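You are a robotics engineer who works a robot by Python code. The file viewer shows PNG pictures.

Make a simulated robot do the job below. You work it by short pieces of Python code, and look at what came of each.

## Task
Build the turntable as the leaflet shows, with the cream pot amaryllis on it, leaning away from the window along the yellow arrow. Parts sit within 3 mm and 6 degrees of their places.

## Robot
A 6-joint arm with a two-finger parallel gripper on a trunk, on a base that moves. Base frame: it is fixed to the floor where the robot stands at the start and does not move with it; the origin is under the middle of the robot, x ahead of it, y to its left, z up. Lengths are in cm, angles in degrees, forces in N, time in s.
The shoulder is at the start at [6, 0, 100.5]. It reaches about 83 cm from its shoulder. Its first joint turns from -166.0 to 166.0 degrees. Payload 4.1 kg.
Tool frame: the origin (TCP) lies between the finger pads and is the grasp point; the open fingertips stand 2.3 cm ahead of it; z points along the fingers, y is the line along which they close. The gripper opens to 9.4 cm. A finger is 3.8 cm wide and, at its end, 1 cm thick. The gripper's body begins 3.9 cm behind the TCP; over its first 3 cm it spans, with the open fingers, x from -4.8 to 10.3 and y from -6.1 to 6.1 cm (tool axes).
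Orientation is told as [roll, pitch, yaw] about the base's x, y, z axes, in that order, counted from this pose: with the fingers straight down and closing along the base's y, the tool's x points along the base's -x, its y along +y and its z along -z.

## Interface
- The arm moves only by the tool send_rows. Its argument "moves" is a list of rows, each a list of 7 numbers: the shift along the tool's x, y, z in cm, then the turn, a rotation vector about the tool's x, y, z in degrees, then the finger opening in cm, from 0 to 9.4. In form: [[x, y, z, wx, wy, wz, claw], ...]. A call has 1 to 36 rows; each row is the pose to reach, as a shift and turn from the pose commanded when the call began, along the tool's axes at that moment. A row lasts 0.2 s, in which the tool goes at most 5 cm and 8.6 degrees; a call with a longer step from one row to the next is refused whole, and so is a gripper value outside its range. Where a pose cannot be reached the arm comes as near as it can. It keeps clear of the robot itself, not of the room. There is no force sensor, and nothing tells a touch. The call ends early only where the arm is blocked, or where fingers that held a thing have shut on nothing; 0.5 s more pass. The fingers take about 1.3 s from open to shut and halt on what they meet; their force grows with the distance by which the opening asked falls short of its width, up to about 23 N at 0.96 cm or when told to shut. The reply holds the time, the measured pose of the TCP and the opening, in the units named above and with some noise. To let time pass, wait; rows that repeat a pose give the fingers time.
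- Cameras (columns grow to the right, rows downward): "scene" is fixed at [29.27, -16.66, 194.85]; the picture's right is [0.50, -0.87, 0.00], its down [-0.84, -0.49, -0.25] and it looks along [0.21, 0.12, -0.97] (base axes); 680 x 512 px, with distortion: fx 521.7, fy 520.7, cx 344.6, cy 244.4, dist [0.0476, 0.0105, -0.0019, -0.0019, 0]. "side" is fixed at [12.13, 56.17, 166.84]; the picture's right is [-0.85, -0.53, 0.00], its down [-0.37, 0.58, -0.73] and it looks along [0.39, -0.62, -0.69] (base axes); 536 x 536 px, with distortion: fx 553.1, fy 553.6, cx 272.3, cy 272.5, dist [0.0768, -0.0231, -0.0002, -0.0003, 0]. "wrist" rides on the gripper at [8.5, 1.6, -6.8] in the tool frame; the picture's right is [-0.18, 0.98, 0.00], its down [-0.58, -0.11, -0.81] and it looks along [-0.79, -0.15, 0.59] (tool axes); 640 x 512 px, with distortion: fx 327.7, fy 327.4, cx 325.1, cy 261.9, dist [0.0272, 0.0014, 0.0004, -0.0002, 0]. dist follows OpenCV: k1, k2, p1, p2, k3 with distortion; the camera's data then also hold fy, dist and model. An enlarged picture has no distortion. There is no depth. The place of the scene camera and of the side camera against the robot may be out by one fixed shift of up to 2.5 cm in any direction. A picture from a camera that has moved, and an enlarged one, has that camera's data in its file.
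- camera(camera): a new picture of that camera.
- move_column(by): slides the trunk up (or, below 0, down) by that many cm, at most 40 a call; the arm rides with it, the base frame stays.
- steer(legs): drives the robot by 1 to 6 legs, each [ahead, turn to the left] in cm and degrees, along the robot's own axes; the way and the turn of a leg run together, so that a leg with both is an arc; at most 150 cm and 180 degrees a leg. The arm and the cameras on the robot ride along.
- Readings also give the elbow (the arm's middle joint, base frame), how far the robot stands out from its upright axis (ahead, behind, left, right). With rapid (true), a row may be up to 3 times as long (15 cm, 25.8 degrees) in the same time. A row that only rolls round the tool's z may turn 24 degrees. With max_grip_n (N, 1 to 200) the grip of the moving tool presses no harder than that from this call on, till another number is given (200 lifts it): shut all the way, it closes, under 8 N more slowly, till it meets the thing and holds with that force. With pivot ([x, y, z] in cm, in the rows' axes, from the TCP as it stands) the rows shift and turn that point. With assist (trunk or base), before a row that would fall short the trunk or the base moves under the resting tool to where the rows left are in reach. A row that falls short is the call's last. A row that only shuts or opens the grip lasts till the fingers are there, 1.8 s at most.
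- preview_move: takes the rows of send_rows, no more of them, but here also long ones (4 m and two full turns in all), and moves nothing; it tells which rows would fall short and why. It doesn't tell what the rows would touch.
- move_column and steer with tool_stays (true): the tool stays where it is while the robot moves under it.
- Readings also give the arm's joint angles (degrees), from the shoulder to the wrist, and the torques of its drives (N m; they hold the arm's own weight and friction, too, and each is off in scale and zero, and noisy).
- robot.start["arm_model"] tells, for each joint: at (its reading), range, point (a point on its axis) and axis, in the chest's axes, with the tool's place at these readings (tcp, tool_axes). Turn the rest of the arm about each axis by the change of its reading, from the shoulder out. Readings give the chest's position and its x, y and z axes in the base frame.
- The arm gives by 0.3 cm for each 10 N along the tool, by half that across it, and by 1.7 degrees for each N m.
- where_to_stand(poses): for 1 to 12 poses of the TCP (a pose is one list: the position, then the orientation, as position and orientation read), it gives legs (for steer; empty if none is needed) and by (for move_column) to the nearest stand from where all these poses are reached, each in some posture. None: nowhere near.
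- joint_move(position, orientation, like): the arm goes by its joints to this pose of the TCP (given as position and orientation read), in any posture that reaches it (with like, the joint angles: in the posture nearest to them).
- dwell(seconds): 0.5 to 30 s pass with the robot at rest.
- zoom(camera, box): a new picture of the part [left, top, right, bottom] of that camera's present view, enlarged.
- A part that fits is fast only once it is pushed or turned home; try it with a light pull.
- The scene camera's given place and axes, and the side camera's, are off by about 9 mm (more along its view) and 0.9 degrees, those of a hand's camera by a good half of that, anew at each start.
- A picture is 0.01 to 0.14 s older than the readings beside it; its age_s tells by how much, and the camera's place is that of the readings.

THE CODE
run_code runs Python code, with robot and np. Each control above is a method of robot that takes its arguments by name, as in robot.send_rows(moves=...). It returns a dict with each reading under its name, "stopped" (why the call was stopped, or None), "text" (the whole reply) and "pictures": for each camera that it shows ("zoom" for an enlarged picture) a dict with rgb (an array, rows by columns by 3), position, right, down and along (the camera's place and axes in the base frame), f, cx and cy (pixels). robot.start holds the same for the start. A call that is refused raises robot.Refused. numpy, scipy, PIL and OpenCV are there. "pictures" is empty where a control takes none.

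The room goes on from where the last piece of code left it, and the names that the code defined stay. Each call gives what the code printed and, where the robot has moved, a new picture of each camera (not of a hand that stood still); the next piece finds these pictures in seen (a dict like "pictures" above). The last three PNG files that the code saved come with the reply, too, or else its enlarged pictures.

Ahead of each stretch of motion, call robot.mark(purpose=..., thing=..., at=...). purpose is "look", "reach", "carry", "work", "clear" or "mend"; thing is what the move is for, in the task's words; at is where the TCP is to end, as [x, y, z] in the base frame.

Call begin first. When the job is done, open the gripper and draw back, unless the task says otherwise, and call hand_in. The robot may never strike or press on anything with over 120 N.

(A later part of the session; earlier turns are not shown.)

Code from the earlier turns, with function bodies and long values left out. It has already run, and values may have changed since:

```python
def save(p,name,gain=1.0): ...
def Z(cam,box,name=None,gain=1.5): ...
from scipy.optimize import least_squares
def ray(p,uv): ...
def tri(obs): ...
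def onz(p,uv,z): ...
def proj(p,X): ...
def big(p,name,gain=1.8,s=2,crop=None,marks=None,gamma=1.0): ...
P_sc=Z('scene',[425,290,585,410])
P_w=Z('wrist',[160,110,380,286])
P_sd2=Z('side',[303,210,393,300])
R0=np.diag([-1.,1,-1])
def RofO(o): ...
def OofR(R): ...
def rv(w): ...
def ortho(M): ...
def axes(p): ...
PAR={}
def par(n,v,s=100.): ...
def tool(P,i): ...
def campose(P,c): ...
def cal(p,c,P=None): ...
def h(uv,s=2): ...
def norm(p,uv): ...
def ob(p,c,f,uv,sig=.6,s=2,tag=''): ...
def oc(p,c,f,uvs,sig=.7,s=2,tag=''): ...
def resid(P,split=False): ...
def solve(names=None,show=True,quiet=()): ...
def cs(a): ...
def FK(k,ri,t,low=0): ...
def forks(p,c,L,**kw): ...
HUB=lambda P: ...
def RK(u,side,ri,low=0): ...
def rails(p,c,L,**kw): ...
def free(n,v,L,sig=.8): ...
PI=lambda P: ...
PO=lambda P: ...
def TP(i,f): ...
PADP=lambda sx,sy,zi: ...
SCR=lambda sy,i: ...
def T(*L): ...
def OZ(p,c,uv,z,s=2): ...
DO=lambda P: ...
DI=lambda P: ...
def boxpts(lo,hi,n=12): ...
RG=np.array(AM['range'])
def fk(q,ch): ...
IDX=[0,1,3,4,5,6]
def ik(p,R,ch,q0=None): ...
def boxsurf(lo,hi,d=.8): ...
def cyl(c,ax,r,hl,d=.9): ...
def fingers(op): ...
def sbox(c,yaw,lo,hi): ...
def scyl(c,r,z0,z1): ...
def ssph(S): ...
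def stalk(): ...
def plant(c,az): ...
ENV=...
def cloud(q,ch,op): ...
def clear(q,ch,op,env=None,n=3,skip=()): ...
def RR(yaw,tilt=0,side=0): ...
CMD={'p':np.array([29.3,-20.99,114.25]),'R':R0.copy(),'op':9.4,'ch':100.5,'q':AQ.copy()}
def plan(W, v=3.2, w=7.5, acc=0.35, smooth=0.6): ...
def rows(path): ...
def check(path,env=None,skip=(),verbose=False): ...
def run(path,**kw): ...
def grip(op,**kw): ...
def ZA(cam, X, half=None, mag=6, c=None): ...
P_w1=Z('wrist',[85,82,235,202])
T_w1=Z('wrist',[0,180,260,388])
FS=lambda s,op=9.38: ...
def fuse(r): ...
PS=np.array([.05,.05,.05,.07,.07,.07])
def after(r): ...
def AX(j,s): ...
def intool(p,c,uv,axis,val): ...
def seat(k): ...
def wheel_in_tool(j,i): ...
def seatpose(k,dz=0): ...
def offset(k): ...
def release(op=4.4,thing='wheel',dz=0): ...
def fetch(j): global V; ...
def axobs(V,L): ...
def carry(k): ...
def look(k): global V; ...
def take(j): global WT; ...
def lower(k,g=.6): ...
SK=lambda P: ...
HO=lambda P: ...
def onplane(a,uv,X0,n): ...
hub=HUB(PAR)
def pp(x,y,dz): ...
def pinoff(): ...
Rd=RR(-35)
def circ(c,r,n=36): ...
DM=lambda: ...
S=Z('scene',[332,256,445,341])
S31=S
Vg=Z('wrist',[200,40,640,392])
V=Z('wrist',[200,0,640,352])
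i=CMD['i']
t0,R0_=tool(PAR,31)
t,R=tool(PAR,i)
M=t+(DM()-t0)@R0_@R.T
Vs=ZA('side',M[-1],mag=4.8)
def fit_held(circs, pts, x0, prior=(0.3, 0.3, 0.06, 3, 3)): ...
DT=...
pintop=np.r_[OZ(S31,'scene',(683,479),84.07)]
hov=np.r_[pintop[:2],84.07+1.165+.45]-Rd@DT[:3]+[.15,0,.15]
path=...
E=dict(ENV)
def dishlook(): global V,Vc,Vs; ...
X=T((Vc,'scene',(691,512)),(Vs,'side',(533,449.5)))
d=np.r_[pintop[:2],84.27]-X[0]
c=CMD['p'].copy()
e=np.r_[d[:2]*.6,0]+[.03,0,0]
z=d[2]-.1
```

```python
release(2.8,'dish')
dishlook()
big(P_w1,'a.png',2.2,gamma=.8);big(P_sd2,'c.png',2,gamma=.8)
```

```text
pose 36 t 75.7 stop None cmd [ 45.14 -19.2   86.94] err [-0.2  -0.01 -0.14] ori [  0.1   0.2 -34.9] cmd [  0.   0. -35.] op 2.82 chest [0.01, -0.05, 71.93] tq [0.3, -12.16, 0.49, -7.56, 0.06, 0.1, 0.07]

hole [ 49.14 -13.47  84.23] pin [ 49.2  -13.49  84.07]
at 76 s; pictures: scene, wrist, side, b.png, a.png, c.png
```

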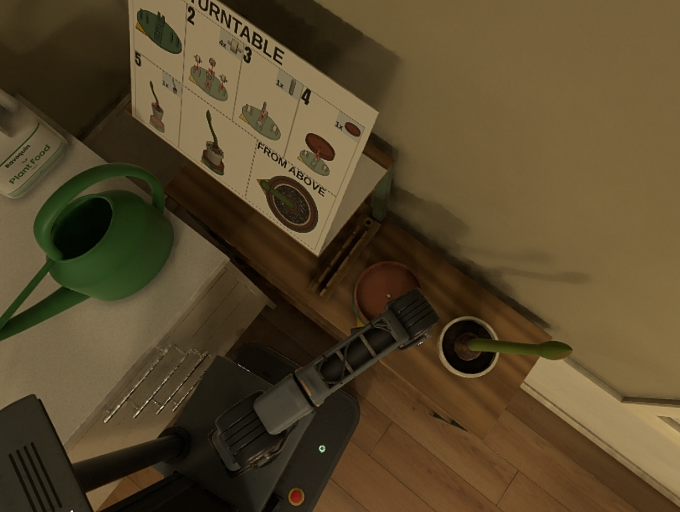

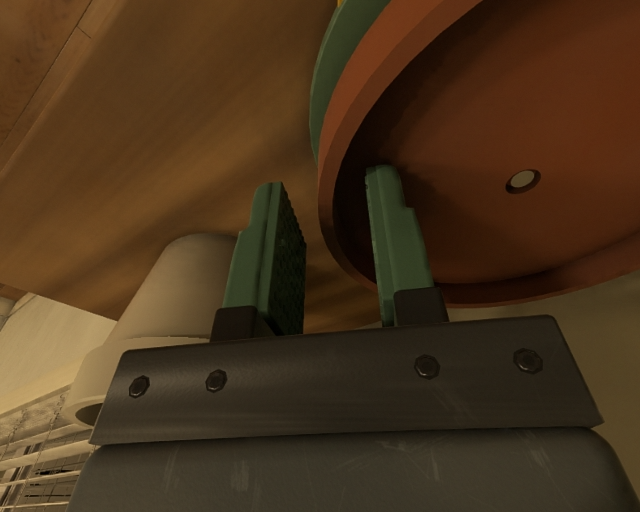

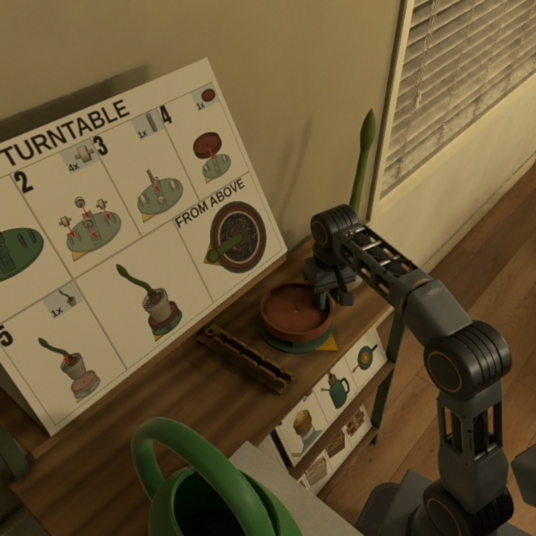

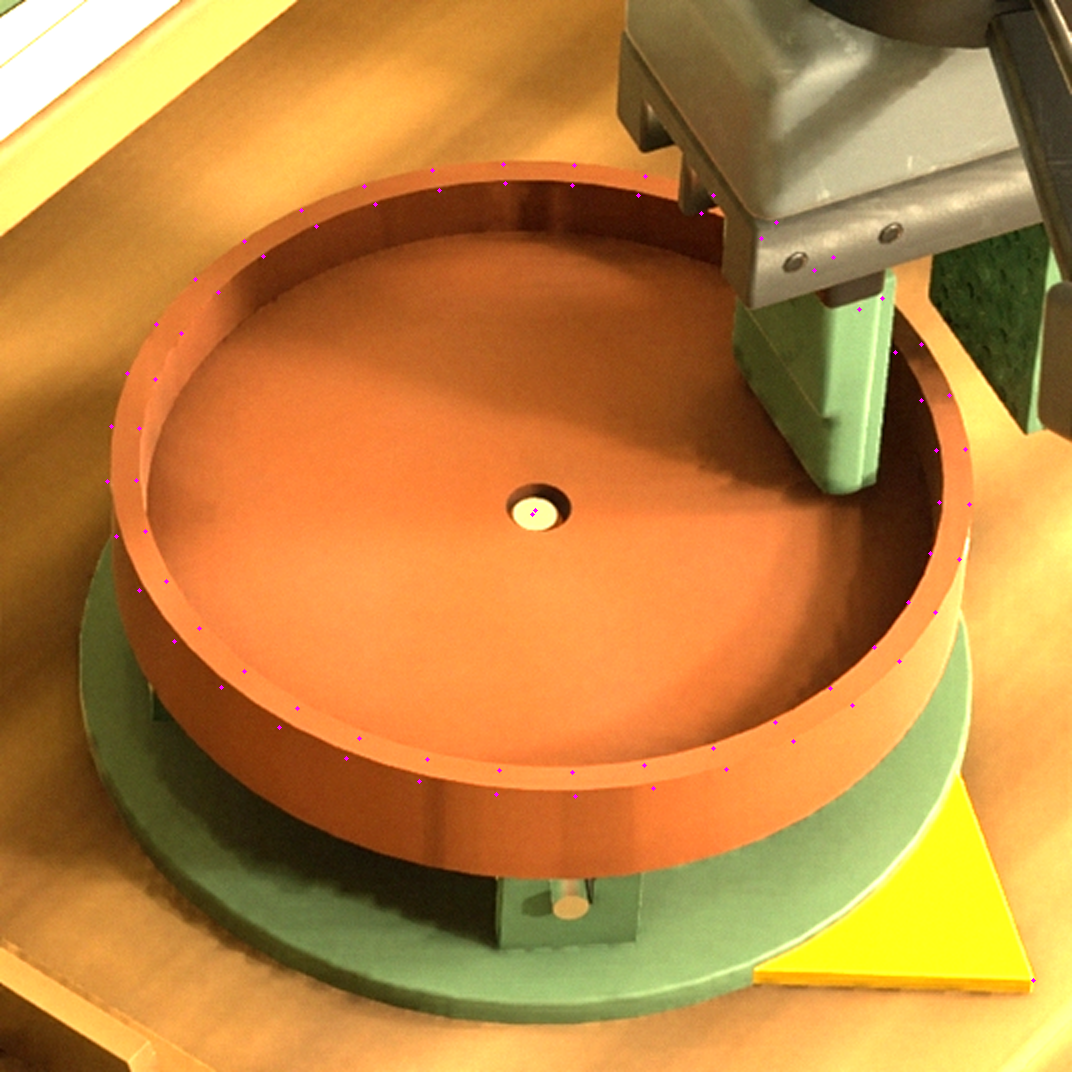

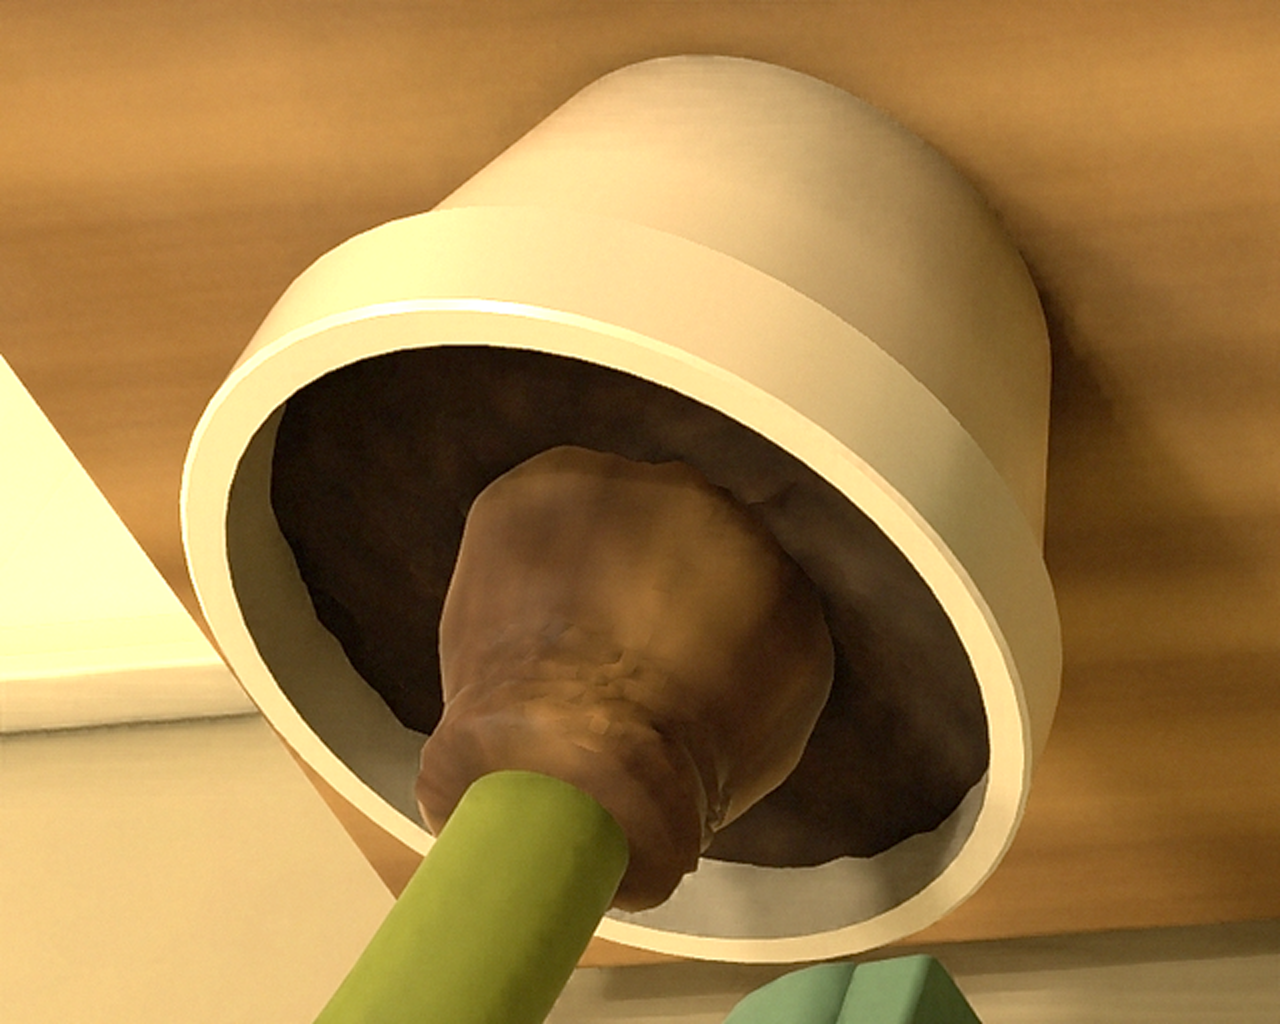

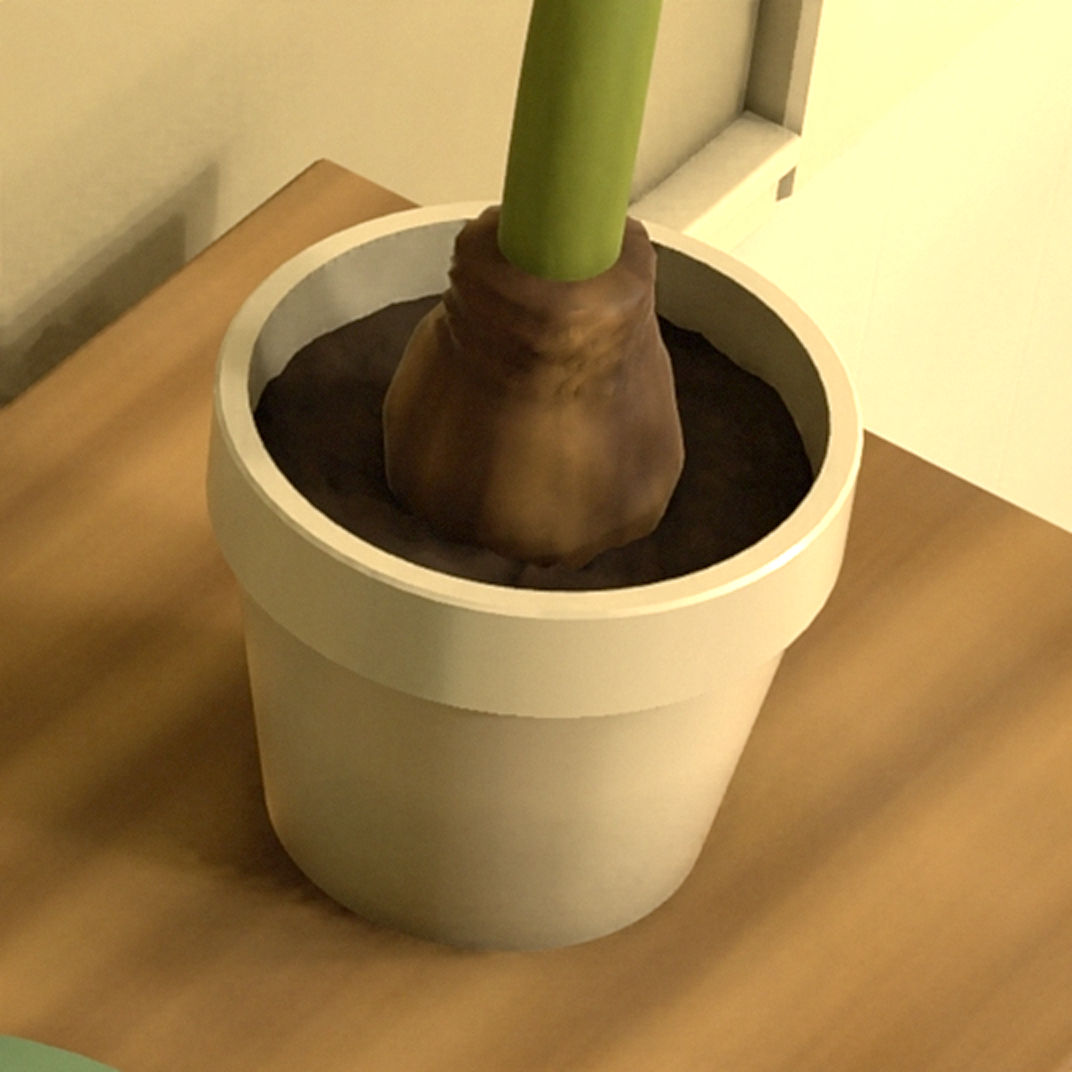

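```python
Vc36,Vs36=Vc,Vs
oc(P_w1,1,PI,[(225,530),(480,344),(989,770),(750,939),(800,440),(300,714)],1,tag='pi');oc(P_sd2,'side',PI,[(248,390),(831,425),(560,591),(400,232),(740,285)],1,tag='pi')
par('potc',[87.7,5.9]);par('potb',[4.3]);par('soil',[88.3,5.1])
PO=lambda P:np.r_[P['pot'][:2],P['pot'][2]-.12,P['poto']];PC=lambda P:np.r_[P['pot'][:2],P['potc']];PB=lambda P:np.r_[P['pot'][:2],79.95,P['potb']];SO=lambda P:np.r_[P['pot'][:2],P['soil']]
oc(P_w1,1,PO,[(180,510),(1031,770),(450,297)],1,tag='po');oc(P_sd2,'side',PO,[(864,425),(560,618),(215,385)],1,tag='po')
oc(P_w1,1,PC,[(500,205),(800,293),(1061,650),(360,233)],1,tag='pc');oc(P_sd2,'side',PC,[(550,717),(340,668),(800,637),(235,575)],1,tag='pc');oc(P_w,0,PC,[(570,201),(800,285),(430,237)],1,tag='pc')
oc(P_w1,1,PB,[(700,55),(900,120),(1030,275)],1.5,tag='pb');oc(P_sd2,'side',PB,[(510,951),(330,898),(660,905)],1.5,tag='pb');oc(P_w,0,PB,[(625,65)],1.5,tag='pb')
oc(P_w1,1,SO,[(272,490),(320,620),(400,722),(790,866),(935,830)],4,tag='so');oc(P_sd2,'side',SO,[(300,350),(400,302),(700,333),(775,390)],4,tag='so');oc(P_sc,'scene',SO,[(520,318),(560,380),(585,575)],4,tag='so')
solve(['pot','poto','potc','potb','soil'])
c=PAR['pot'][:3];d=PAR['tip']-c;LEAN=np.degrees(np.arctan2(d[1],d[0]));d2=PAR['arrow']-hub;ARW=np.degrees(np.arctan2(d2[1],d2[0]));print(d,LEAN,ARW,PAR['base'][3]+135)
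print(stalk());print('dish hole',T((Vc36,'scene',(687,531)),(Vs36,'side',(538.5,507.5))))
S_=plant(c,LEAN);big(T_w1,'a.png',2,marks=proj(cal(T_w1,1),S_[:,:3]))
```

```text
rms 0.6501804400159422 9
pot [ 47.034 -32.355  90.079   5.397] +- [0.02 0.03 0.04 0.01]
poto [5.996] +- [0.02]
potc [87.559  5.986] +- [0.06 0.03]
potb [4.366] +- [0.04]
soil [88.319  5.439] +- [0.2  0.14]
  out 1 pi [ 0.3 -0.4 -0.5  0.3  7.3  0. ]
[ 2.57454445 -9.26506574 27.2215316 ] -74.47063561979928 171.641421765751 171.56147859087633
[((array([ 47.08, -32.47,  94.01]), [0.03, 0.03]), np.float64(0.12), np.float64(0.01)), ((array([ 48.96, -39.39, 109.31]), [0.01, 0.01]), np.float64(7.29), np.float64(-0.03)), ((array([ 49.29, -40.51, 112.93]), [0.03, 0.03]), np.float64(8.46), np.float64(-0.01))]
dish hole (array([ 49.14, -13.59,  84.18]), [0.0, 0.0])
at 76 s; pictures: a.png
```

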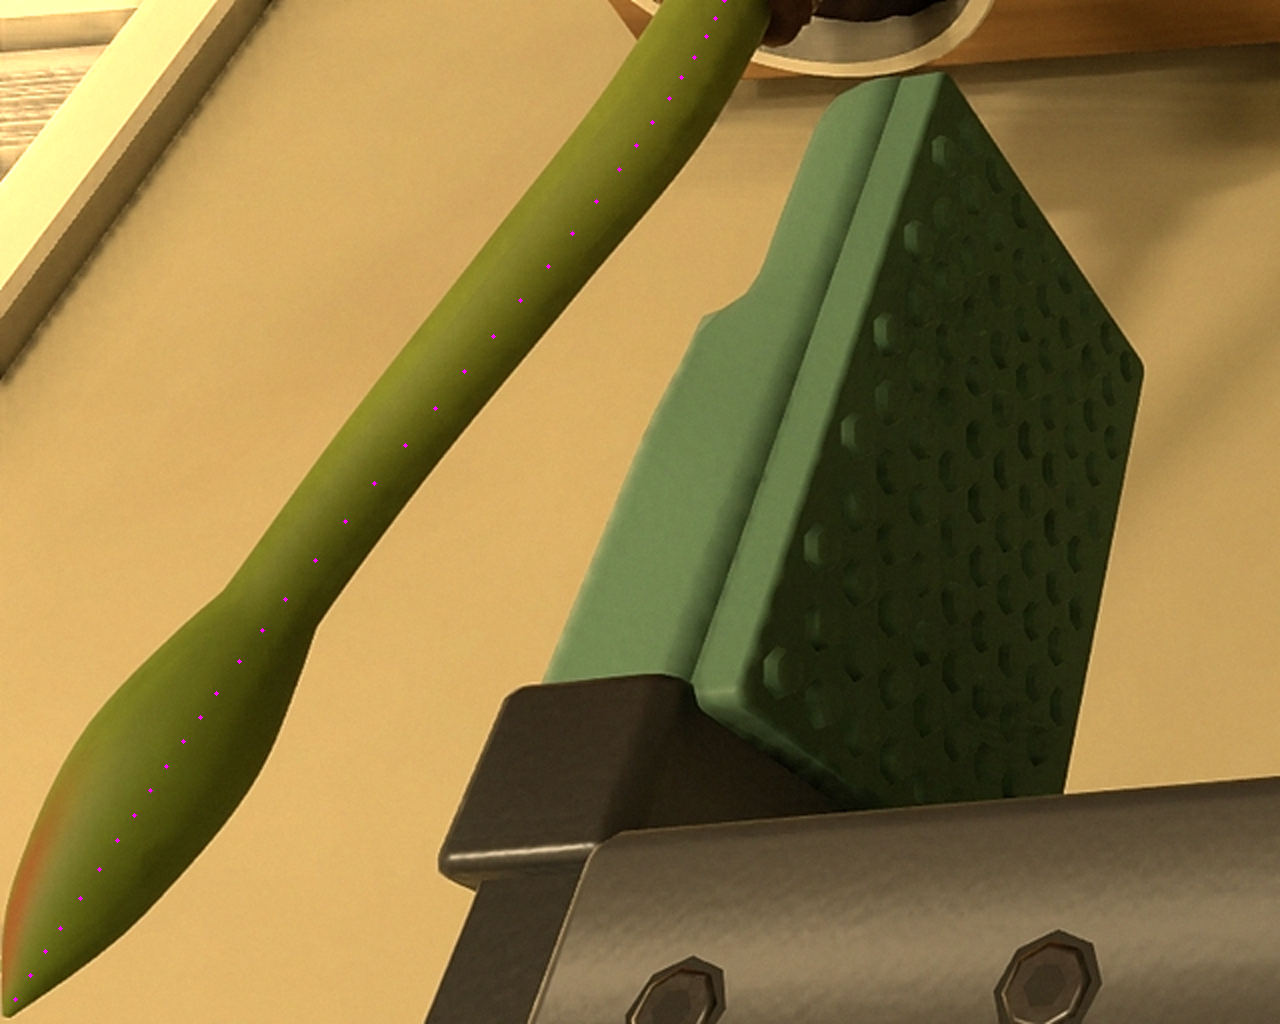

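```python
PROF=np.array([(0,-.8,2.7),(0,.8,2.4),(0,2.6,1.95),(.2,5,1.1),(.7,7,1.1),(1.6,9,1.05),(3,11.5,1.05),(4.4,14,1),(5.8,16.5,1),(7.2,19,.95),(7.95,21,1.2),(8.4,22.5,1.5),(8.8,24,1.45),(9.25,25.7,1),(9.6,27,.35)])
PROF=np.stack([np.interp(np.linspace(0,14,43),np.arange(15),PROF[:,i]) for i in range(3)],1)
PC0=PAR['pot'][:3].copy();PC1=np.array([49.17,-13.53,84.22+10.13]);TURN=ARW-360-LEAN;print(TURN)
ST={k:v for k,v in ENV.items() if k not in('pot','plant')};ST['dish']=scyl(hub,7.6,80,85.45)
def potgrasp(C,az,tilt,flip,depth=1.5):
    yaw=az+90+(180 if flip else 0);R=RR(yaw,tilt)
    a=np.radians(abs(tilt));sg=np.sign(tilt)
    low=R@np.array([1.85*sg,0,2.3])          # lowest corner
    fw=cs(yaw)
    if tilt==0: mid=0;hw=1.85;lowz=-2.3
    else:
        u=low@fw;e1=u+sg*min(depth/np.tan(a),3.7*np.cos(a));e2=u-sg*depth*np.tan(a);mid=(e1+e2)/2;hw=abs(e1-e2)/2;lowz=low[2]
    rad=(6+np.sqrt(5.4**2-hw**2))/2
    return C+cs(az)*rad-fw*mid+[0,0,-depth-lowz],R
def seedq(p,R,ch):
    w=p-17.7*R[:,2];return [-np.degrees(np.arctan2(w[1],w[0]-6)),15,0,75,0,85,((-OofR(R)[2]+np.degrees(np.arctan2(w[1],w[0]-6)))+180)%360-180]
def ev(C,lean,az,tilt,flip,ch,up,move):
    p,R=potgrasp(C,az,tilt,flip);p=p+[0,0,up];q,e=ik(p,R,ch,seedq(p,R,ch));q[6]=(q[6]+180)%360-180
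    E=dict(ST);E['plant']=ssph(plant(C+[0,0,up*move],lean))
    ok=e<.05 and (q[IDX]>RG[IDX,0]+2).all() and (q[IDX]<RG[IDX,1]-2).all()
    return (clear(q,ch,2.4,E,2) if ok else [(-9,'ik','')]),q
import time;t0=time.time();res=[]
for ch in (72,86):
  for tilt in (0,30,45,-30,-45):
    for flip in (0,1):
      for az in range(0,360,15):
        L=[];qs=[]
        for C,ln,a,up,mv in [(PC1,ARW,az+TURN,2,1),(PC0,LEAN,az,0,0),(PC1,ARW,az+TURN,0,0)]:
            c_,q=ev(C,ln,a,tilt,flip,ch,up,mv);L.append(c_);qs.append(q.round(0))
            if c_[0][0]<-.1:break
        else: res.append((min(l[0][0] for l in L),ch,tilt,flip,az,L[:2],qs[1],qs[2]))
print(time.time()-t0)
for r_ in sorted(res,key=lambda r:-r[0])[:45]: print(*r_)
```

```text
-113.88794261444971
7.031493902206421
0.3 86 30 0 90 [[(0.3, 'body', 'plant'), (0.5, 'fing', 'plant')], [(0.3, 'body', 'plant'), (0.5, 'fing', 'plant')]] [ 28.  41.   0.  56. -14. 109. 150.] [ 29.  26.   0.  73.  30.  85. -98.]
0.3 86 -30 1 90 [[(0.3, 'body', 'plant'), (0.5, 'fing', 'plant')], [(0.3, 'body', 'plant'), (0.5, 'fing', 'plant')]] [ 28.  41.   0.  56. -14. 109. -30.] [29. 26.  0. 73. 30. 85. 82.]
0.1 86 30 1 75 [[(0.1, 'fore', 'plant'), (0.3, 'body', 'plant')], [(0.3, 'body', 'plant'), (0.5, 'fing', 'plant')]] [ 36.  10.   0. 102.  16.  41. -31.] [ 10.  34.   0.  60. -27. 100. 117.]
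0.1 86 45 0 315 [[(0.1, 'body', 'plant'), (0.5, 'fing', 'plant')], [(0.1, 'body', 'plant'), (0.5, 'fing', 'plant')]] [  52.   43.    0.   56.   45.   88. -102.] [  6.  -5.   0. 117. -49.  56.  87.]
0.1 86 -30 0 75 [[(0.1, 'fore', 'plant'), (0.3, 'body', 'plant')], [(0.3, 'body', 'plant'), (0.5, 'fing', 'plant')]] [ 36.  10.   0. 102.  16.  41. 149.] [ 10.  34.   0.  60. -27. 100. -63.]
0.1 86 -45 1 315 [[(0.1, 'body', 'plant'), (0.2, 'cam', 'plant')], [(0.1, 'body', 'plant'), (0.2, 'cam', 'plant')]] [52. 43.  0. 56. 45. 88. 78.] [  6.  -5.   0. 117. -50.  56. -93.]
0.0 86 45 0 330 [[(0.0, 'body', 'plant'), (0.5, 'fing', 'plant')], [(0.0, 'body', 'plant'), (0.5, 'fing', 'plant')]] [  50.   53.    0.   40.   43.  102. -106.] [ 12.  -8.   0. 120. -46.  41.  70.]
0.0 86 -45 1 330 [[(0.0, 'body', 'plant'), (0.5, 'fing', 'plant')], [(0.0, 'body', 'plant'), (0.5, 'fing', 'plant')]] [ 50.  53.   0.  40.  43. 102.  74.] [  12.   -8.    0.  120.  -46.   41. -110.]
-0.1 86 30 1 195 [[(-0.1, 'body', 'plant'), (0.5, 'fing', 'plant')], [(-0.1, 'body', 'plant'), (0.5, 'fing', 'plant')]] [  48.   41.    0.   55.   14.  110. -152.] [ 11.  -3.   0. 109.   1.  43.  -3.]
at 76 s; pictures: none, as the robot has not moved
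```

```python
def ev(C,lean,az,tilt,flip,ch,up,move):
    p,R=potgrasp(C,az,tilt,flip);p=p+[0,0,up];q,e=ik(p,R,ch,seedq(p,R,ch));q=(q+180)%360-180
    E=dict(ST);E['plant']=ssph(plant(C+[0,0,up*move],lean));E['pot']=scyl(C,6,C[2]+up*move-10.1,C[2]+up*move)
    ok=e<.05 and (q[IDX]>RG[IDX,0]+2).all() and (q[IDX]<RG[IDX,1]-2).all()
    return (clear(q,ch,2.2,E,2,skip=(('fing','plant'),('fing','pot'),('body','pot'))) if ok else [(-9,'ik','')]),q
res=[]
for ch in (72,86,98):
  for tilt in (55,63,-55,-63):
    for flip in (0,1):
      for az in range(0,360,10):
        L=[];qs=[]
        for C,ln,a,up,mv in [(PC1,ARW,az+TURN,2,1),(PC0,LEAN,az,0,0),(PC1,ARW,az+TURN,0,0)]:
            c_,q=ev(C,ln,a,tilt,flip,ch,up,mv);L.append(c_);qs.append(q.round(0))
            if c_[0][0]<.3:break
        else: res.append((min(l[0][0] for l in L),ch,tilt,flip,az,L[:2],qs[1],qs[2]))
for r_ in sorted(res,key=lambda r:-r[0])[:60]: print(*r_)
```

```text
1.3 72 63 0 310 [[(1.3, 'body', 'plant'), (1.7, 'wr', 'shelf')], [(1.3, 'body', 'plant'), (3.1, 'cam', 'pot')]] [ 55.  42.   0.  42.  63.  97. -88.] [ -0.  -7.   0. 103. -64.  73.  88.]
1.3 86 63 0 310 [[(1.3, 'body', 'plant'), (1.8, 'wr', 'shelf')], [(1.3, 'body', 'plant'), (3.1, 'cam', 'pot')]] [  55.   43.    0.   66.   63.   86. -109.] [ -0.  -2.   0. 122. -72.  64. 112.]
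1.3 98 55 0 110 [[(1.3, 'body', 'plant'), (1.3, 'elb', 'plant')], [(1.3, 'body', 'plant'), (1.4, 'wr', 'wall')]] [ 23.  50.   0.  69. -35. 104. 143.] [  31.   43.    0.   74.   47.   94. -128.]
1.3 98 63 0 310 [[(1.3, 'body', 'plant'), (2.6, 'wr', 'shelf')], [(1.3, 'body', 'plant'), (3.1, 'cam', 'pot')]] [  55.   52.    0.   71.   64.   80. -122.] [ -0.  12.   0. 130. -84.  60. 136.]
1.3 98 63 1 170 [[(1.3, 'body', 'plant'), (1.9, 'wr', 'shelf')], [(1.3, 'body', 'plant'), (4.0, 'cam', 'table')]] [  55.   52.    0.   70.   41.  107. -141.] [   0.   11.    0.  131. -122.   36.  144.]
1.3 98 -55 1 110 [[(1.3, 'body', 'plant'), (1.3, 'elb', 'plant')], [(1.3, 'body', 'plant'), (1.4, 'wr', 'wall')]] [ 23.  50.   0.  69. -35. 104. -37.] [31. 43.  0. 74. 47. 94. 52.]
1.3 98 -63 0 170 [[(1.3, 'body', 'plant'), (1.9, 'wr', 'shelf')], [(1.3, 'body', 'plant'), (2.1, 'cam', 'plant')]] [ 55.  52.   0.  70.  41. 107.  39.] [   0.   11.    0.  131. -122.   36.  -36.]
1.2 86 63 0 320 [[(1.2, 'body', 'plant'), (3.1, 'cam', 'pot')], [(1.2, 'body', 'plant'), (3.1, 'cam', 'pot')]] [  54.   49.    0.   55.   60.   96. -109.] [  3.  -6.   0. 126. -77.  53. 109.]
1.2 86 63 0 330 [[(1.2, 'body', 'plant'), (3.1, 'cam', 'pot')], [(1.2, 'body', 'plant'), (3.1, 'cam', 'pot')]] [  52.   56.    0.   42.   59.  106. -108.] [  8.  -9.   0. 129. -83.  40. 106.]
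1.2 98 63 0 320 [[(1.2, 'body', 'plant'), (3.1, 'cam', 'pot')], [(1.2, 'body', 'plant'), (3.1, 'cam', 'pot')]] [  54.   57.    0.   61.   60.   89. -121.] [  3.   8.   0. 135. -96.  51. 138.]
1.2 98 63 0 330 [[(1.2, 'body', 'plant'), (3.1, 'cam', 'pot')], [(1.2, 'body', 'plant'), (3.1, 'cam', 'pot')]] [  52.   63.    0.   50.   56.   98. -121.] [  8.   6.   0. 138.  70. -43. -38.]
1.2 98 63 0 340 [[(1.2, 'body', 'plant'), (3.1, 'cam', 'pot')], [(1.2, 'body', 'plant'), (3.1, 'cam', 'pot')]] [  50.   70.    0.   36.   54.  108. -120.] [ 13.   4.   0. 140.  52. -35. -31.]
1.1 98 -63 1 340 [[(1.1, 'cam', 'plant'), (1.2, 'body', 'plant')], [(1.1, 'cam', 'plant'), (1.2, 'body', 'plant')]] [ 50.  70.   0.  36.  54. 108.  60.] [ 13.   4.   0. 140.  52. -35. 149.]
1.0 86 63 1 160 [[(1.0, 'wr', 'shelf'), (1.3, 'body', 'plant')], [(1.3, 'body', 'plant'), (4.0, 'cam', 'table')]] [  56.   38.    0.   74.   49.  109. -128.] [ -2.   2.   0. 118. -82.  41. 105.]
1.0 86 -63 0 160 [[(1.0, 'wr', 'shelf'), (1.3, 'body', 'plant')], [(1.3, 'body', 'plant'), (2.4, 'cam', 'plant')]] [ 56.  38.   0.  74.  49. 109.  52.] [ -2.   2.   0. 118. -82.  41. -75.]
0.9 98 55 1 180 [[(0.9, 'body', 'plant'), (2.3, 'wr', 'shelf')], [(0.9, 'body', 'plant'), (4.9, 'cam', 'pot')]] [  53.   54.    0.   63.   31.  109. -145.] [  4.   6.   0. 132.  54. -20. -41.]
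0.9 98 -55 0 180 [[(0.9, 'body', 'plant'), (2.1, 'cam', 'plant')], [(0.9, 'body', 'plant'), (2.1, 'cam', 'plant')]] [ 53.  54.   0.  63.  31. 109.  35.] [  4.   6.   0. 132.  54. -20. 139.]
0.8 72 55 0 310 [[(0.8, 'body', 'plant'), (1.7, 'wr', 'shelf')], [(0.8, 'body', 'plant'), (3.8, 'cam', 'pot')]] [ 54.  45.   0.  35.  56. 100. -83.] [  1.  -7.   0.  99. -54.  74.  81.]
0.8 86 55 0 320 [[(0.8, 'body', 'plant'), (3.4, 'wr', 'shelf')], [(0.8, 'body', 'plant'), (3.8, 'cam', 'pot')]] [  53.   48.    0.   53.   53.   94. -106.] [  5.  -7.   0. 123. -65.  51.  97.]
0.8 98 55 0 320 [[(0.8, 'body', 'plant'), (2.2, 'wr', 'shelf')], [(0.8, 'body', 'plant'), (3.8, 'cam', 'pot')]] [  53.   54.    0.   62.   53.   85. -119.] [  5.   6.   0. 133. -85.  45. 126.]
0.7 86 55 0 330 [[(0.7, 'body', 'plant'), (3.8, 'cam', 'pot')], [(0.7, 'body', 'plant'), (3.8, 'cam', 'pot')]] [  51.   55.    0.   40.   52.  104. -107.] [  9.  -9.   0. 125. -66.  39.  89.]
0.7 86 -55 1 330 [[(0.7, 'body', 'plant'), (0.8, 'cam', 'plant')], [(0.7, 'body', 'plant'), (0.8, 'cam', 'plant')]] [ 51.  55.   0.  40.  52. 104.  73.] [  9.  -9.   0. 125. -66.  39. -91.]
0.7 98 55 0 330 [[(0.7, 'body', 'plant'), (3.8, 'cam', 'pot')], [(0.7, 'body', 'plant'), (3.8, 'cam', 'pot')]] [  51.   60.    0.   52.   50.   94. -120.] [  9.   4.   0. 136.  84. -35. -53.]
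0.7 98 55 0 340 [[(0.7, 'body', 'plant'), (3.8, 'cam', 'pot')], [(0.7, 'body', 'plant'), (2.3, 'fore', 'plant')]] [  49.   66.    0.   40.   47.  103. -121.] [  14.    2.    0.  137. -112.   26.  133.]
0.7 98 55 1 170 [[(0.7, 'wr', 'shelf'), (0.9, 'body', 'plant')], [(0.9, 'body', 'plant'), (4.9, 'cam', 'pot')]] [  54.   49.    0.   72.   37.  101. -141.] [  1.   9.   0. 128.  75. -27. -53.]
0.7 98 -55 0 170 [[(0.7, 'wr', 'shelf'), (0.9, 'body', 'plant')], [(0.9, 'body', 'plant'), (2.5, 'cam', 'plant')]] [ 54.  49.   0.  72.  37. 101.  39.] [  1.   9.   0. 128.  75. -27. 127.]
0.7 98 -55 1 330 [[(0.7, 'body', 'plant'), (0.8, 'cam', 'plant')], [(0.7, 'body', 'plant'), (0.8, 'cam', 'plant')]] [51. 60.  0. 52. 50. 94. 60.] [  9.   4.   0. 136.  84. -35. 127.]
0.7 98 -55 1 340 [[(0.7, 'body', 'plant'), (1.6, 'cam', 'plant')], [(0.7, 'body', 'plant'), (1.6, 'cam', 'plant')]] [ 49.  66.   0.  40.  47. 103.  59.] [  14.    2.    0.  137. -113.   26.  -47.]
0.6 86 55 0 310 [[(0.6, 'wr', 'shelf'), (0.8, 'body', 'plant')], [(0.8, 'body', 'plant'), (3.8, 'cam', 'pot')]] [  54.   42.    0.   64.   55.   85. -105.] [  1.  -3.   0. 119. -62.  62. 103.]
0.6 98 63 0 300 [[(0.6, 'wr', 'shelf'), (1.3, 'body', 'plant')], [(1.3, 'body', 'plant'), (3.1, 'cam', 'pot')]] [  56.   47.    0.   81.   70.   71. -123.] [ -3.  15.   0. 125. -74.  67. 136.]
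0.6 98 63 1 160 [[(0.6, 'wr', 'shelf'), (1.2, 'fore', 'shelf')], [(1.3, 'body', 'plant'), (4.0, 'cam', 'table')]] [  56.   47.    0.   79.   47.   99. -139.] [ -2.  15.   0. 126.  74. -42. -43.]
0.6 98 -63 0 160 [[(0.6, 'wr', 'shelf'), (1.2, 'fore', 'shelf')], [(1.3, 'body', 'plant'), (2.4, 'cam', 'plant')]] [56. 47.  0. 79. 47. 99. 41.] [ -2.  15.   0. 126.  74. -42. 137.]
0.5 86 63 0 300 [[(0.5, 'wr', 'shelf'), (1.3, 'body', 'plant')], [(1.3, 'body', 'plant'), (3.1, 'cam', 'pot')]] [  56.   37.    0.   75.   66.   77. -109.] [ -3.   2.   0. 117. -67.  74. 116.]
0.5 98 63 0 120 [[(0.5, 'elb', 'plant'), (1.5, 'body', 'plant')], [(1.5, 'body', 'plant'), (1.6, 'cam', 'dish')]] [ 21.  49.   0.  76. -45. 102. 140.] [  30.   50.    0.   67.   49.  105. -131.]
0.5 98 -63 1 120 [[(0.5, 'elb', 'plant'), (1.5, 'body', 'plant')], [(1.5, 'body', 'plant'), (2.1, 'wr', 'wall')]] [ 21.  49.   0.  76. -45. 102. -40.] [ 30.  50.   0.  67.  49. 105.  49.]
0.4 98 55 0 310 [[(0.4, 'wr', 'shelf'), (0.8, 'body', 'plant')], [(0.8, 'body', 'plant'), (3.8, 'cam', 'pot')]] [  54.   49.    0.   71.   57.   76. -118.] [  1.   9.   0. 129. -75.  54. 127.]
0.3 86 -63 1 330 [[(0.3, 'cam', 'plant'), (1.2, 'body', 'plant')], [(0.3, 'cam', 'plant'), (1.2, 'body', 'plant')]] [ 52.  56.   0.  42.  59. 106.  72.] [  8.  -9.   0. 129. -83.  40. -74.]
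0.3 98 -63 1 330 [[(0.3, 'cam', 'plant'), (1.2, 'body', 'plant')], [(0.3, 'cam', 'plant'), (1.2, 'body', 'plant')]] [52. 63.  0. 50. 56. 98. 59.] [  8.   6.   0. 138.  70. -43. 142.]
at 76 s; pictures: none, as the robot has not moved
```

```python
AZ=312;TI=60
Pg,Rg=potgrasp(PC0,AZ,TI,0,1.6);print(Pg,OofR(Rg))
def potenv(C,lean):
    E=dict(ST);E['plant']=ssph(plant(C,lean));cy=scyl(C,6,C[2]-10.1,C[2]);ci=scyl(C,5.4,C[2]-1.75,C[2]+20)
    E['pot']=lambda X:np.maximum(cy(X),-ci(X));return E
c=CMD['p'];g=Pg+[.1,-.05,.2]
Wr=[(c+[0,0,2.2],Rd,2.8),([40,-20.5,93],RR(-22,12),2.8),([37,-33,96],RR(10,38),2.4),(g-Rg[:,2]*8.5+[0,0,.5],RR(AZ-270-4,TI-3),2.2),(g-Rg[:,2]*4+[0,0,.3],Rg,2.2)]
reach=plan(Wr,v=3,w=7.8,acc=.25,smooth=.45);check(reach,potenv(PC0,LEAN),verbose=True)
print(robot.preview_move(moves=rows(reach))['text'])
save_=dict(CMD)
q,_=ik(Pg,Rg,CMD['ch'],[55,42,0,42,63,97,-88]);print('grasp',q.round(0),clear(q,CMD['ch'],2.2,potenv(PC0,LEAN),6))
def potpose(C,turn):
    Rz=rv([0,0,turn]);return C+Rz@(Pg-PC0),Rz@Rg
for s in np.linspace(0,1,11):
    C=PC0+(PC1-PC0)*s;C[2]=PC1[2]+1.9;p,R=potpose(C,TURN*s);q,e=ik(p,R,CMD['ch'],q)
    print(round(s,1),p.round(1),q.round(0),round(e,2),clear(q,CMD['ch'],1,potenv(C,LEAN+TURN*s),3,skip=[(a,b) for a in('fing','body','cam') for b in('pot','plant')]))
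```

```text
[ 50.63260653 -36.56551306  91.23085075] [ -0. -60.  42.]
[ 45.1 -19.2  87.3] [26. 12.  0. 79.  0. 89.  9.] [(-0.5, 'fing', 'dish'), (2.5, 'body', 'pot'), (4.0, 'fing', 'pot')]
[ 45.  -19.2  88.2] [26. 11.  0. 78. -0. 90.  8.] [(0.4, 'fing', 'dish'), (3.0, 'body', 'pot'), (3.9, 'fing', 'pot')]
[ 44.3 -19.4  89.5] [27. 10.  0. 78. -0. 91.  6.] [(1.7, 'fing', 'dish'), (3.9, 'fing', 'pot'), (4.1, 'body', 'pot')]
[ 42.7 -19.8  91. ] [29.  5.  0. 81.  0. 88.  0.] [(3.1, 'fing', 'dish'), (4.0, 'fing', 'pot'), (5.7, 'body', 'pot')]
[ 40.7 -20.5  92.5] [31.  0.  0. 84.  2. 85. -8.] [(4.2, 'fing', 'pot'), (4.9, 'fing', 'dish'), (7.5, 'fing', 'plant')]
[ 39.6 -22.2  93.4] [ 36.  -2.   0.  85.   6.  82. -18.] [(3.6, 'fing', 'pot'), (6.5, 'fing', 'dish'), (6.8, 'fing', 'plant')]
[ 39.  -24.5  94. ] [ 41.  -2.   0.  85.  11.  79. -30.] [(2.9, 'fing', 'pot'), (5.6, 'fing', 'plant'), (7.9, 'body', 'plant')]
[ 38.5 -26.7  94.5] [ 47.  -1.   0.  84.  18.  79. -41.] [(3.1, 'fing', 'pot'), (4.8, 'fing', 'plant'), (7.7, 'body', 'plant')]
[ 38. -29.  95.] [ 52.   1.   0.  82.  24.  79. -52.] [(3.5, 'fing', 'pot'), (4.5, 'fing', 'plant'), (8.1, 'body', 'plant')]
[ 37.4 -31.3  95.6] [ 57.   4.   0.  79.  31.  81. -63.] [(4.2, 'fing', 'pot'), (4.9, 'fing', 'plant'), (8.7, 'body', 'plant')]
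[ 37.7 -33.4  96. ] [ 60.   9.   0.  75.  37.  84. -71.] [(4.4, 'fing', 'pot'), (5.1, 'fing', 'plant'), (8.7, 'body', 'plant')]
[ 39.3 -35.3  96. ] [ 61.  16.   0.  67.  42.  88. -76.] [(3.7, 'fing', 'pot'), (4.2, 'fing', 'plant'), (7.6, 'body', 'plant')]
[ 41.1 -37.2  96.1] [ 61.  24.   0.  57.  47.  94. -79.] [(3.3, 'fing', 'plant'), (3.3, 'fing', 'pot'), (6.7, 'body', 'plant')]
[ 42.9 -39.1  96.1] [ 62.  35.   0.  42.  53. 100. -79.] [(2.9, 'fing', 'plant'), (3.2, 'fing', 'pot'), (6.4, 'body', 'plant')]
IK! [ 44.72616325 -40.72006359  96.04932948] [ 61.44470268  52.09232124   0.          12.7653917   60.461697   109.1838643  -72.04502474] 0.3461019710521336
[ 44.7 -40.7  96. ] [ 61.  52.   0.  13.  60. 109. -72.] [(3.0, 'fing', 'pot'), (3.2, 'fing', 'plant'), (6.3, 'body', 'plant')]
IK! [ 46.23315058 -40.5632896   95.3129667 ] [ 60.39816036  53.69822228   0.          12.76498785  62.93025411 108.59704296 -74.02669795] 0.7883152662910431
[ 46.2 -40.6  95.3] [ 60.  54.   0.  13.  63. 109. -74.] [(2.1, 'fing', 'pot'), (2.8, 'fing', 'plant'), (5.6, 'body', 'plant')]
IK! [ 47.30302581 -39.69923626  94.45243603] [ 59.11066542  54.70404119   0.          12.76536274  63.81557948 108.56636835 -74.75400523] 0.5045852543006917
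[ 47.3 -39.7  94.5] [ 59.  55.   0.  13.  64. 109. -75.] [(1.4, 'fing', 'pot'), (2.1, 'fing', 'plant'), (4.6, 'body', 'plant')]
IK! [ 47.94447135 -39.12568812  93.91159937] [ 58.29804717  55.30818026   0.          12.76529026  64.28436327 108.54792074 -75.16455892] 0.3043933955158176
[ 47.9 -39.1  93.9] [ 58.  55.   0.  13.  64. 109. -75.] [(0.9, 'fing', 'pot'), (1.7, 'fing', 'plant'), (4.0, 'body', 'plant')]
IK! [ 48.15827734 -38.93344947  93.73085075] [ 58.02634012  55.51113668   0.          12.76545922  64.43950388 108.53723975 -75.30517996] 0.2396386193055307
[ 48.2 -38.9  93.7] [ 58.  56.   0.  13.  64. 109. -75.] [(0.8, 'fing', 'pot'), (1.6, 'fing', 'plant'), (3.8, 'body', 'plant')]
19 rows; clear [(-0.5, ('fing', 'dish')), (0.8, ('fing', 'pot')), (1.6, ('fing', 'plant')), (2.5, ('body', 'pot')), (3.8, ('body', 'plant'))]
would fall short: row 15, 16, 17, 18 (row 15: the arm is stretched; short by 0.5 cm and 1.0 degrees; the last pose is in reach with the trunk moved by 15.0 cm; with assist the robot looks for a place from which the rows are in reach)
grasp [ 55.  45.   0.  36.  61. 100. -86.] [(0.1, 'fing', 'pot'), (0.4, 'fing', 'plant'), (0.9, 'body', 'pot'), (1.1, 'body', 'plant'), (3.4, 'cam', 'pot'), (4.5, 'cam', 'table')]
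0.0 [ 50.6 -36.6  97.4] [ 55.  52.   0.  13.  65. 105. -71.] 1.22 [(6.8, 'fore', 'pot'), (7.6, 'elb', 'pot'), (8.2, 'wr', 'plant')]
0.1 [ 49.9 -35.3  97.4] [ 55.  66.   0. -17.  64. 106. -51.] 0.0 [(4.1, 'elb', 'table'), (6.9, 'elb', 'pot'), (7.0, 'fore', 'pot')]
0.2 [ 49.1 -33.9  97.4] [ 54.  74.   0. -37.  59. 104. -36.] 0.0 [(3.0, 'elb', 'table'), (6.6, 'up', 'table'), (7.3, 'elb', 'pot')]
0.3 [ 48.3 -32.2  97.4] [ 52.  78.   0. -51.  50. 104. -24.] 0.0 [(2.3, 'elb', 'table'), (6.1, 'up', 'table'), (7.4, 'elb', 'pot')]
0.4 [ 47.4 -30.3  97.4] [ 48.  81.   0. -61.  39. 105. -14.] 0.0 [(1.7, 'elb', 'table'), (5.4, 'up', 'table'), (7.0, 'elb', 'pot')]
0.5 [ 46.5 -28.3  97.4] [ 43.  82.   0. -69.  26. 109.  -6.] 0.0 [(0.7, 'elb', 'table'), (4.2, 'up', 'table'), (6.1, 'elb', 'pot')]
0.6 [ 45.7 -26.   97.4] [ 36.  83.   0. -75.   9. 113.  -1.] 0.0 [(-0.2, 'elb', 'table'), (2.8, 'up', 'table'), (5.0, 'elb', 'dish')]
0.7 [ 45.  -23.5  97.4] [ 28.  83.   0. -78. -10. 116.   1.] 0.0 [(-1.3, 'elb', 'table'), (1.6, 'up', 'table'), (2.7, 'elb', 'dish')]
0.8 [ 44.5 -20.8  97.4] [ 18.  83.   0. -79. -30. 117.   2.] 0.0 [(-1.2, 'elb', 'table'), (0.7, 'up', 'table'), (3.0, 'elb', 'dish')]
0.9 [ 44.1 -18.   97.4] [  9.  83.   0. -77. -50. 117.   5.] 0.0 [(-1.3, 'elb', 'table'), (0.8, 'up', 'table'), (2.4, 'elb', 'dish')]
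1.0 [ 43.9 -15.1  97.4] [  1.  83.   0. -74. -66. 117.  10.] 0.0 [(-1.5, 'elb', 'table'), (0.7, 'up', 'table'), (1.6, 'wr', 'shelf')]
at 76 s; pictures: scene, wrist, side
```

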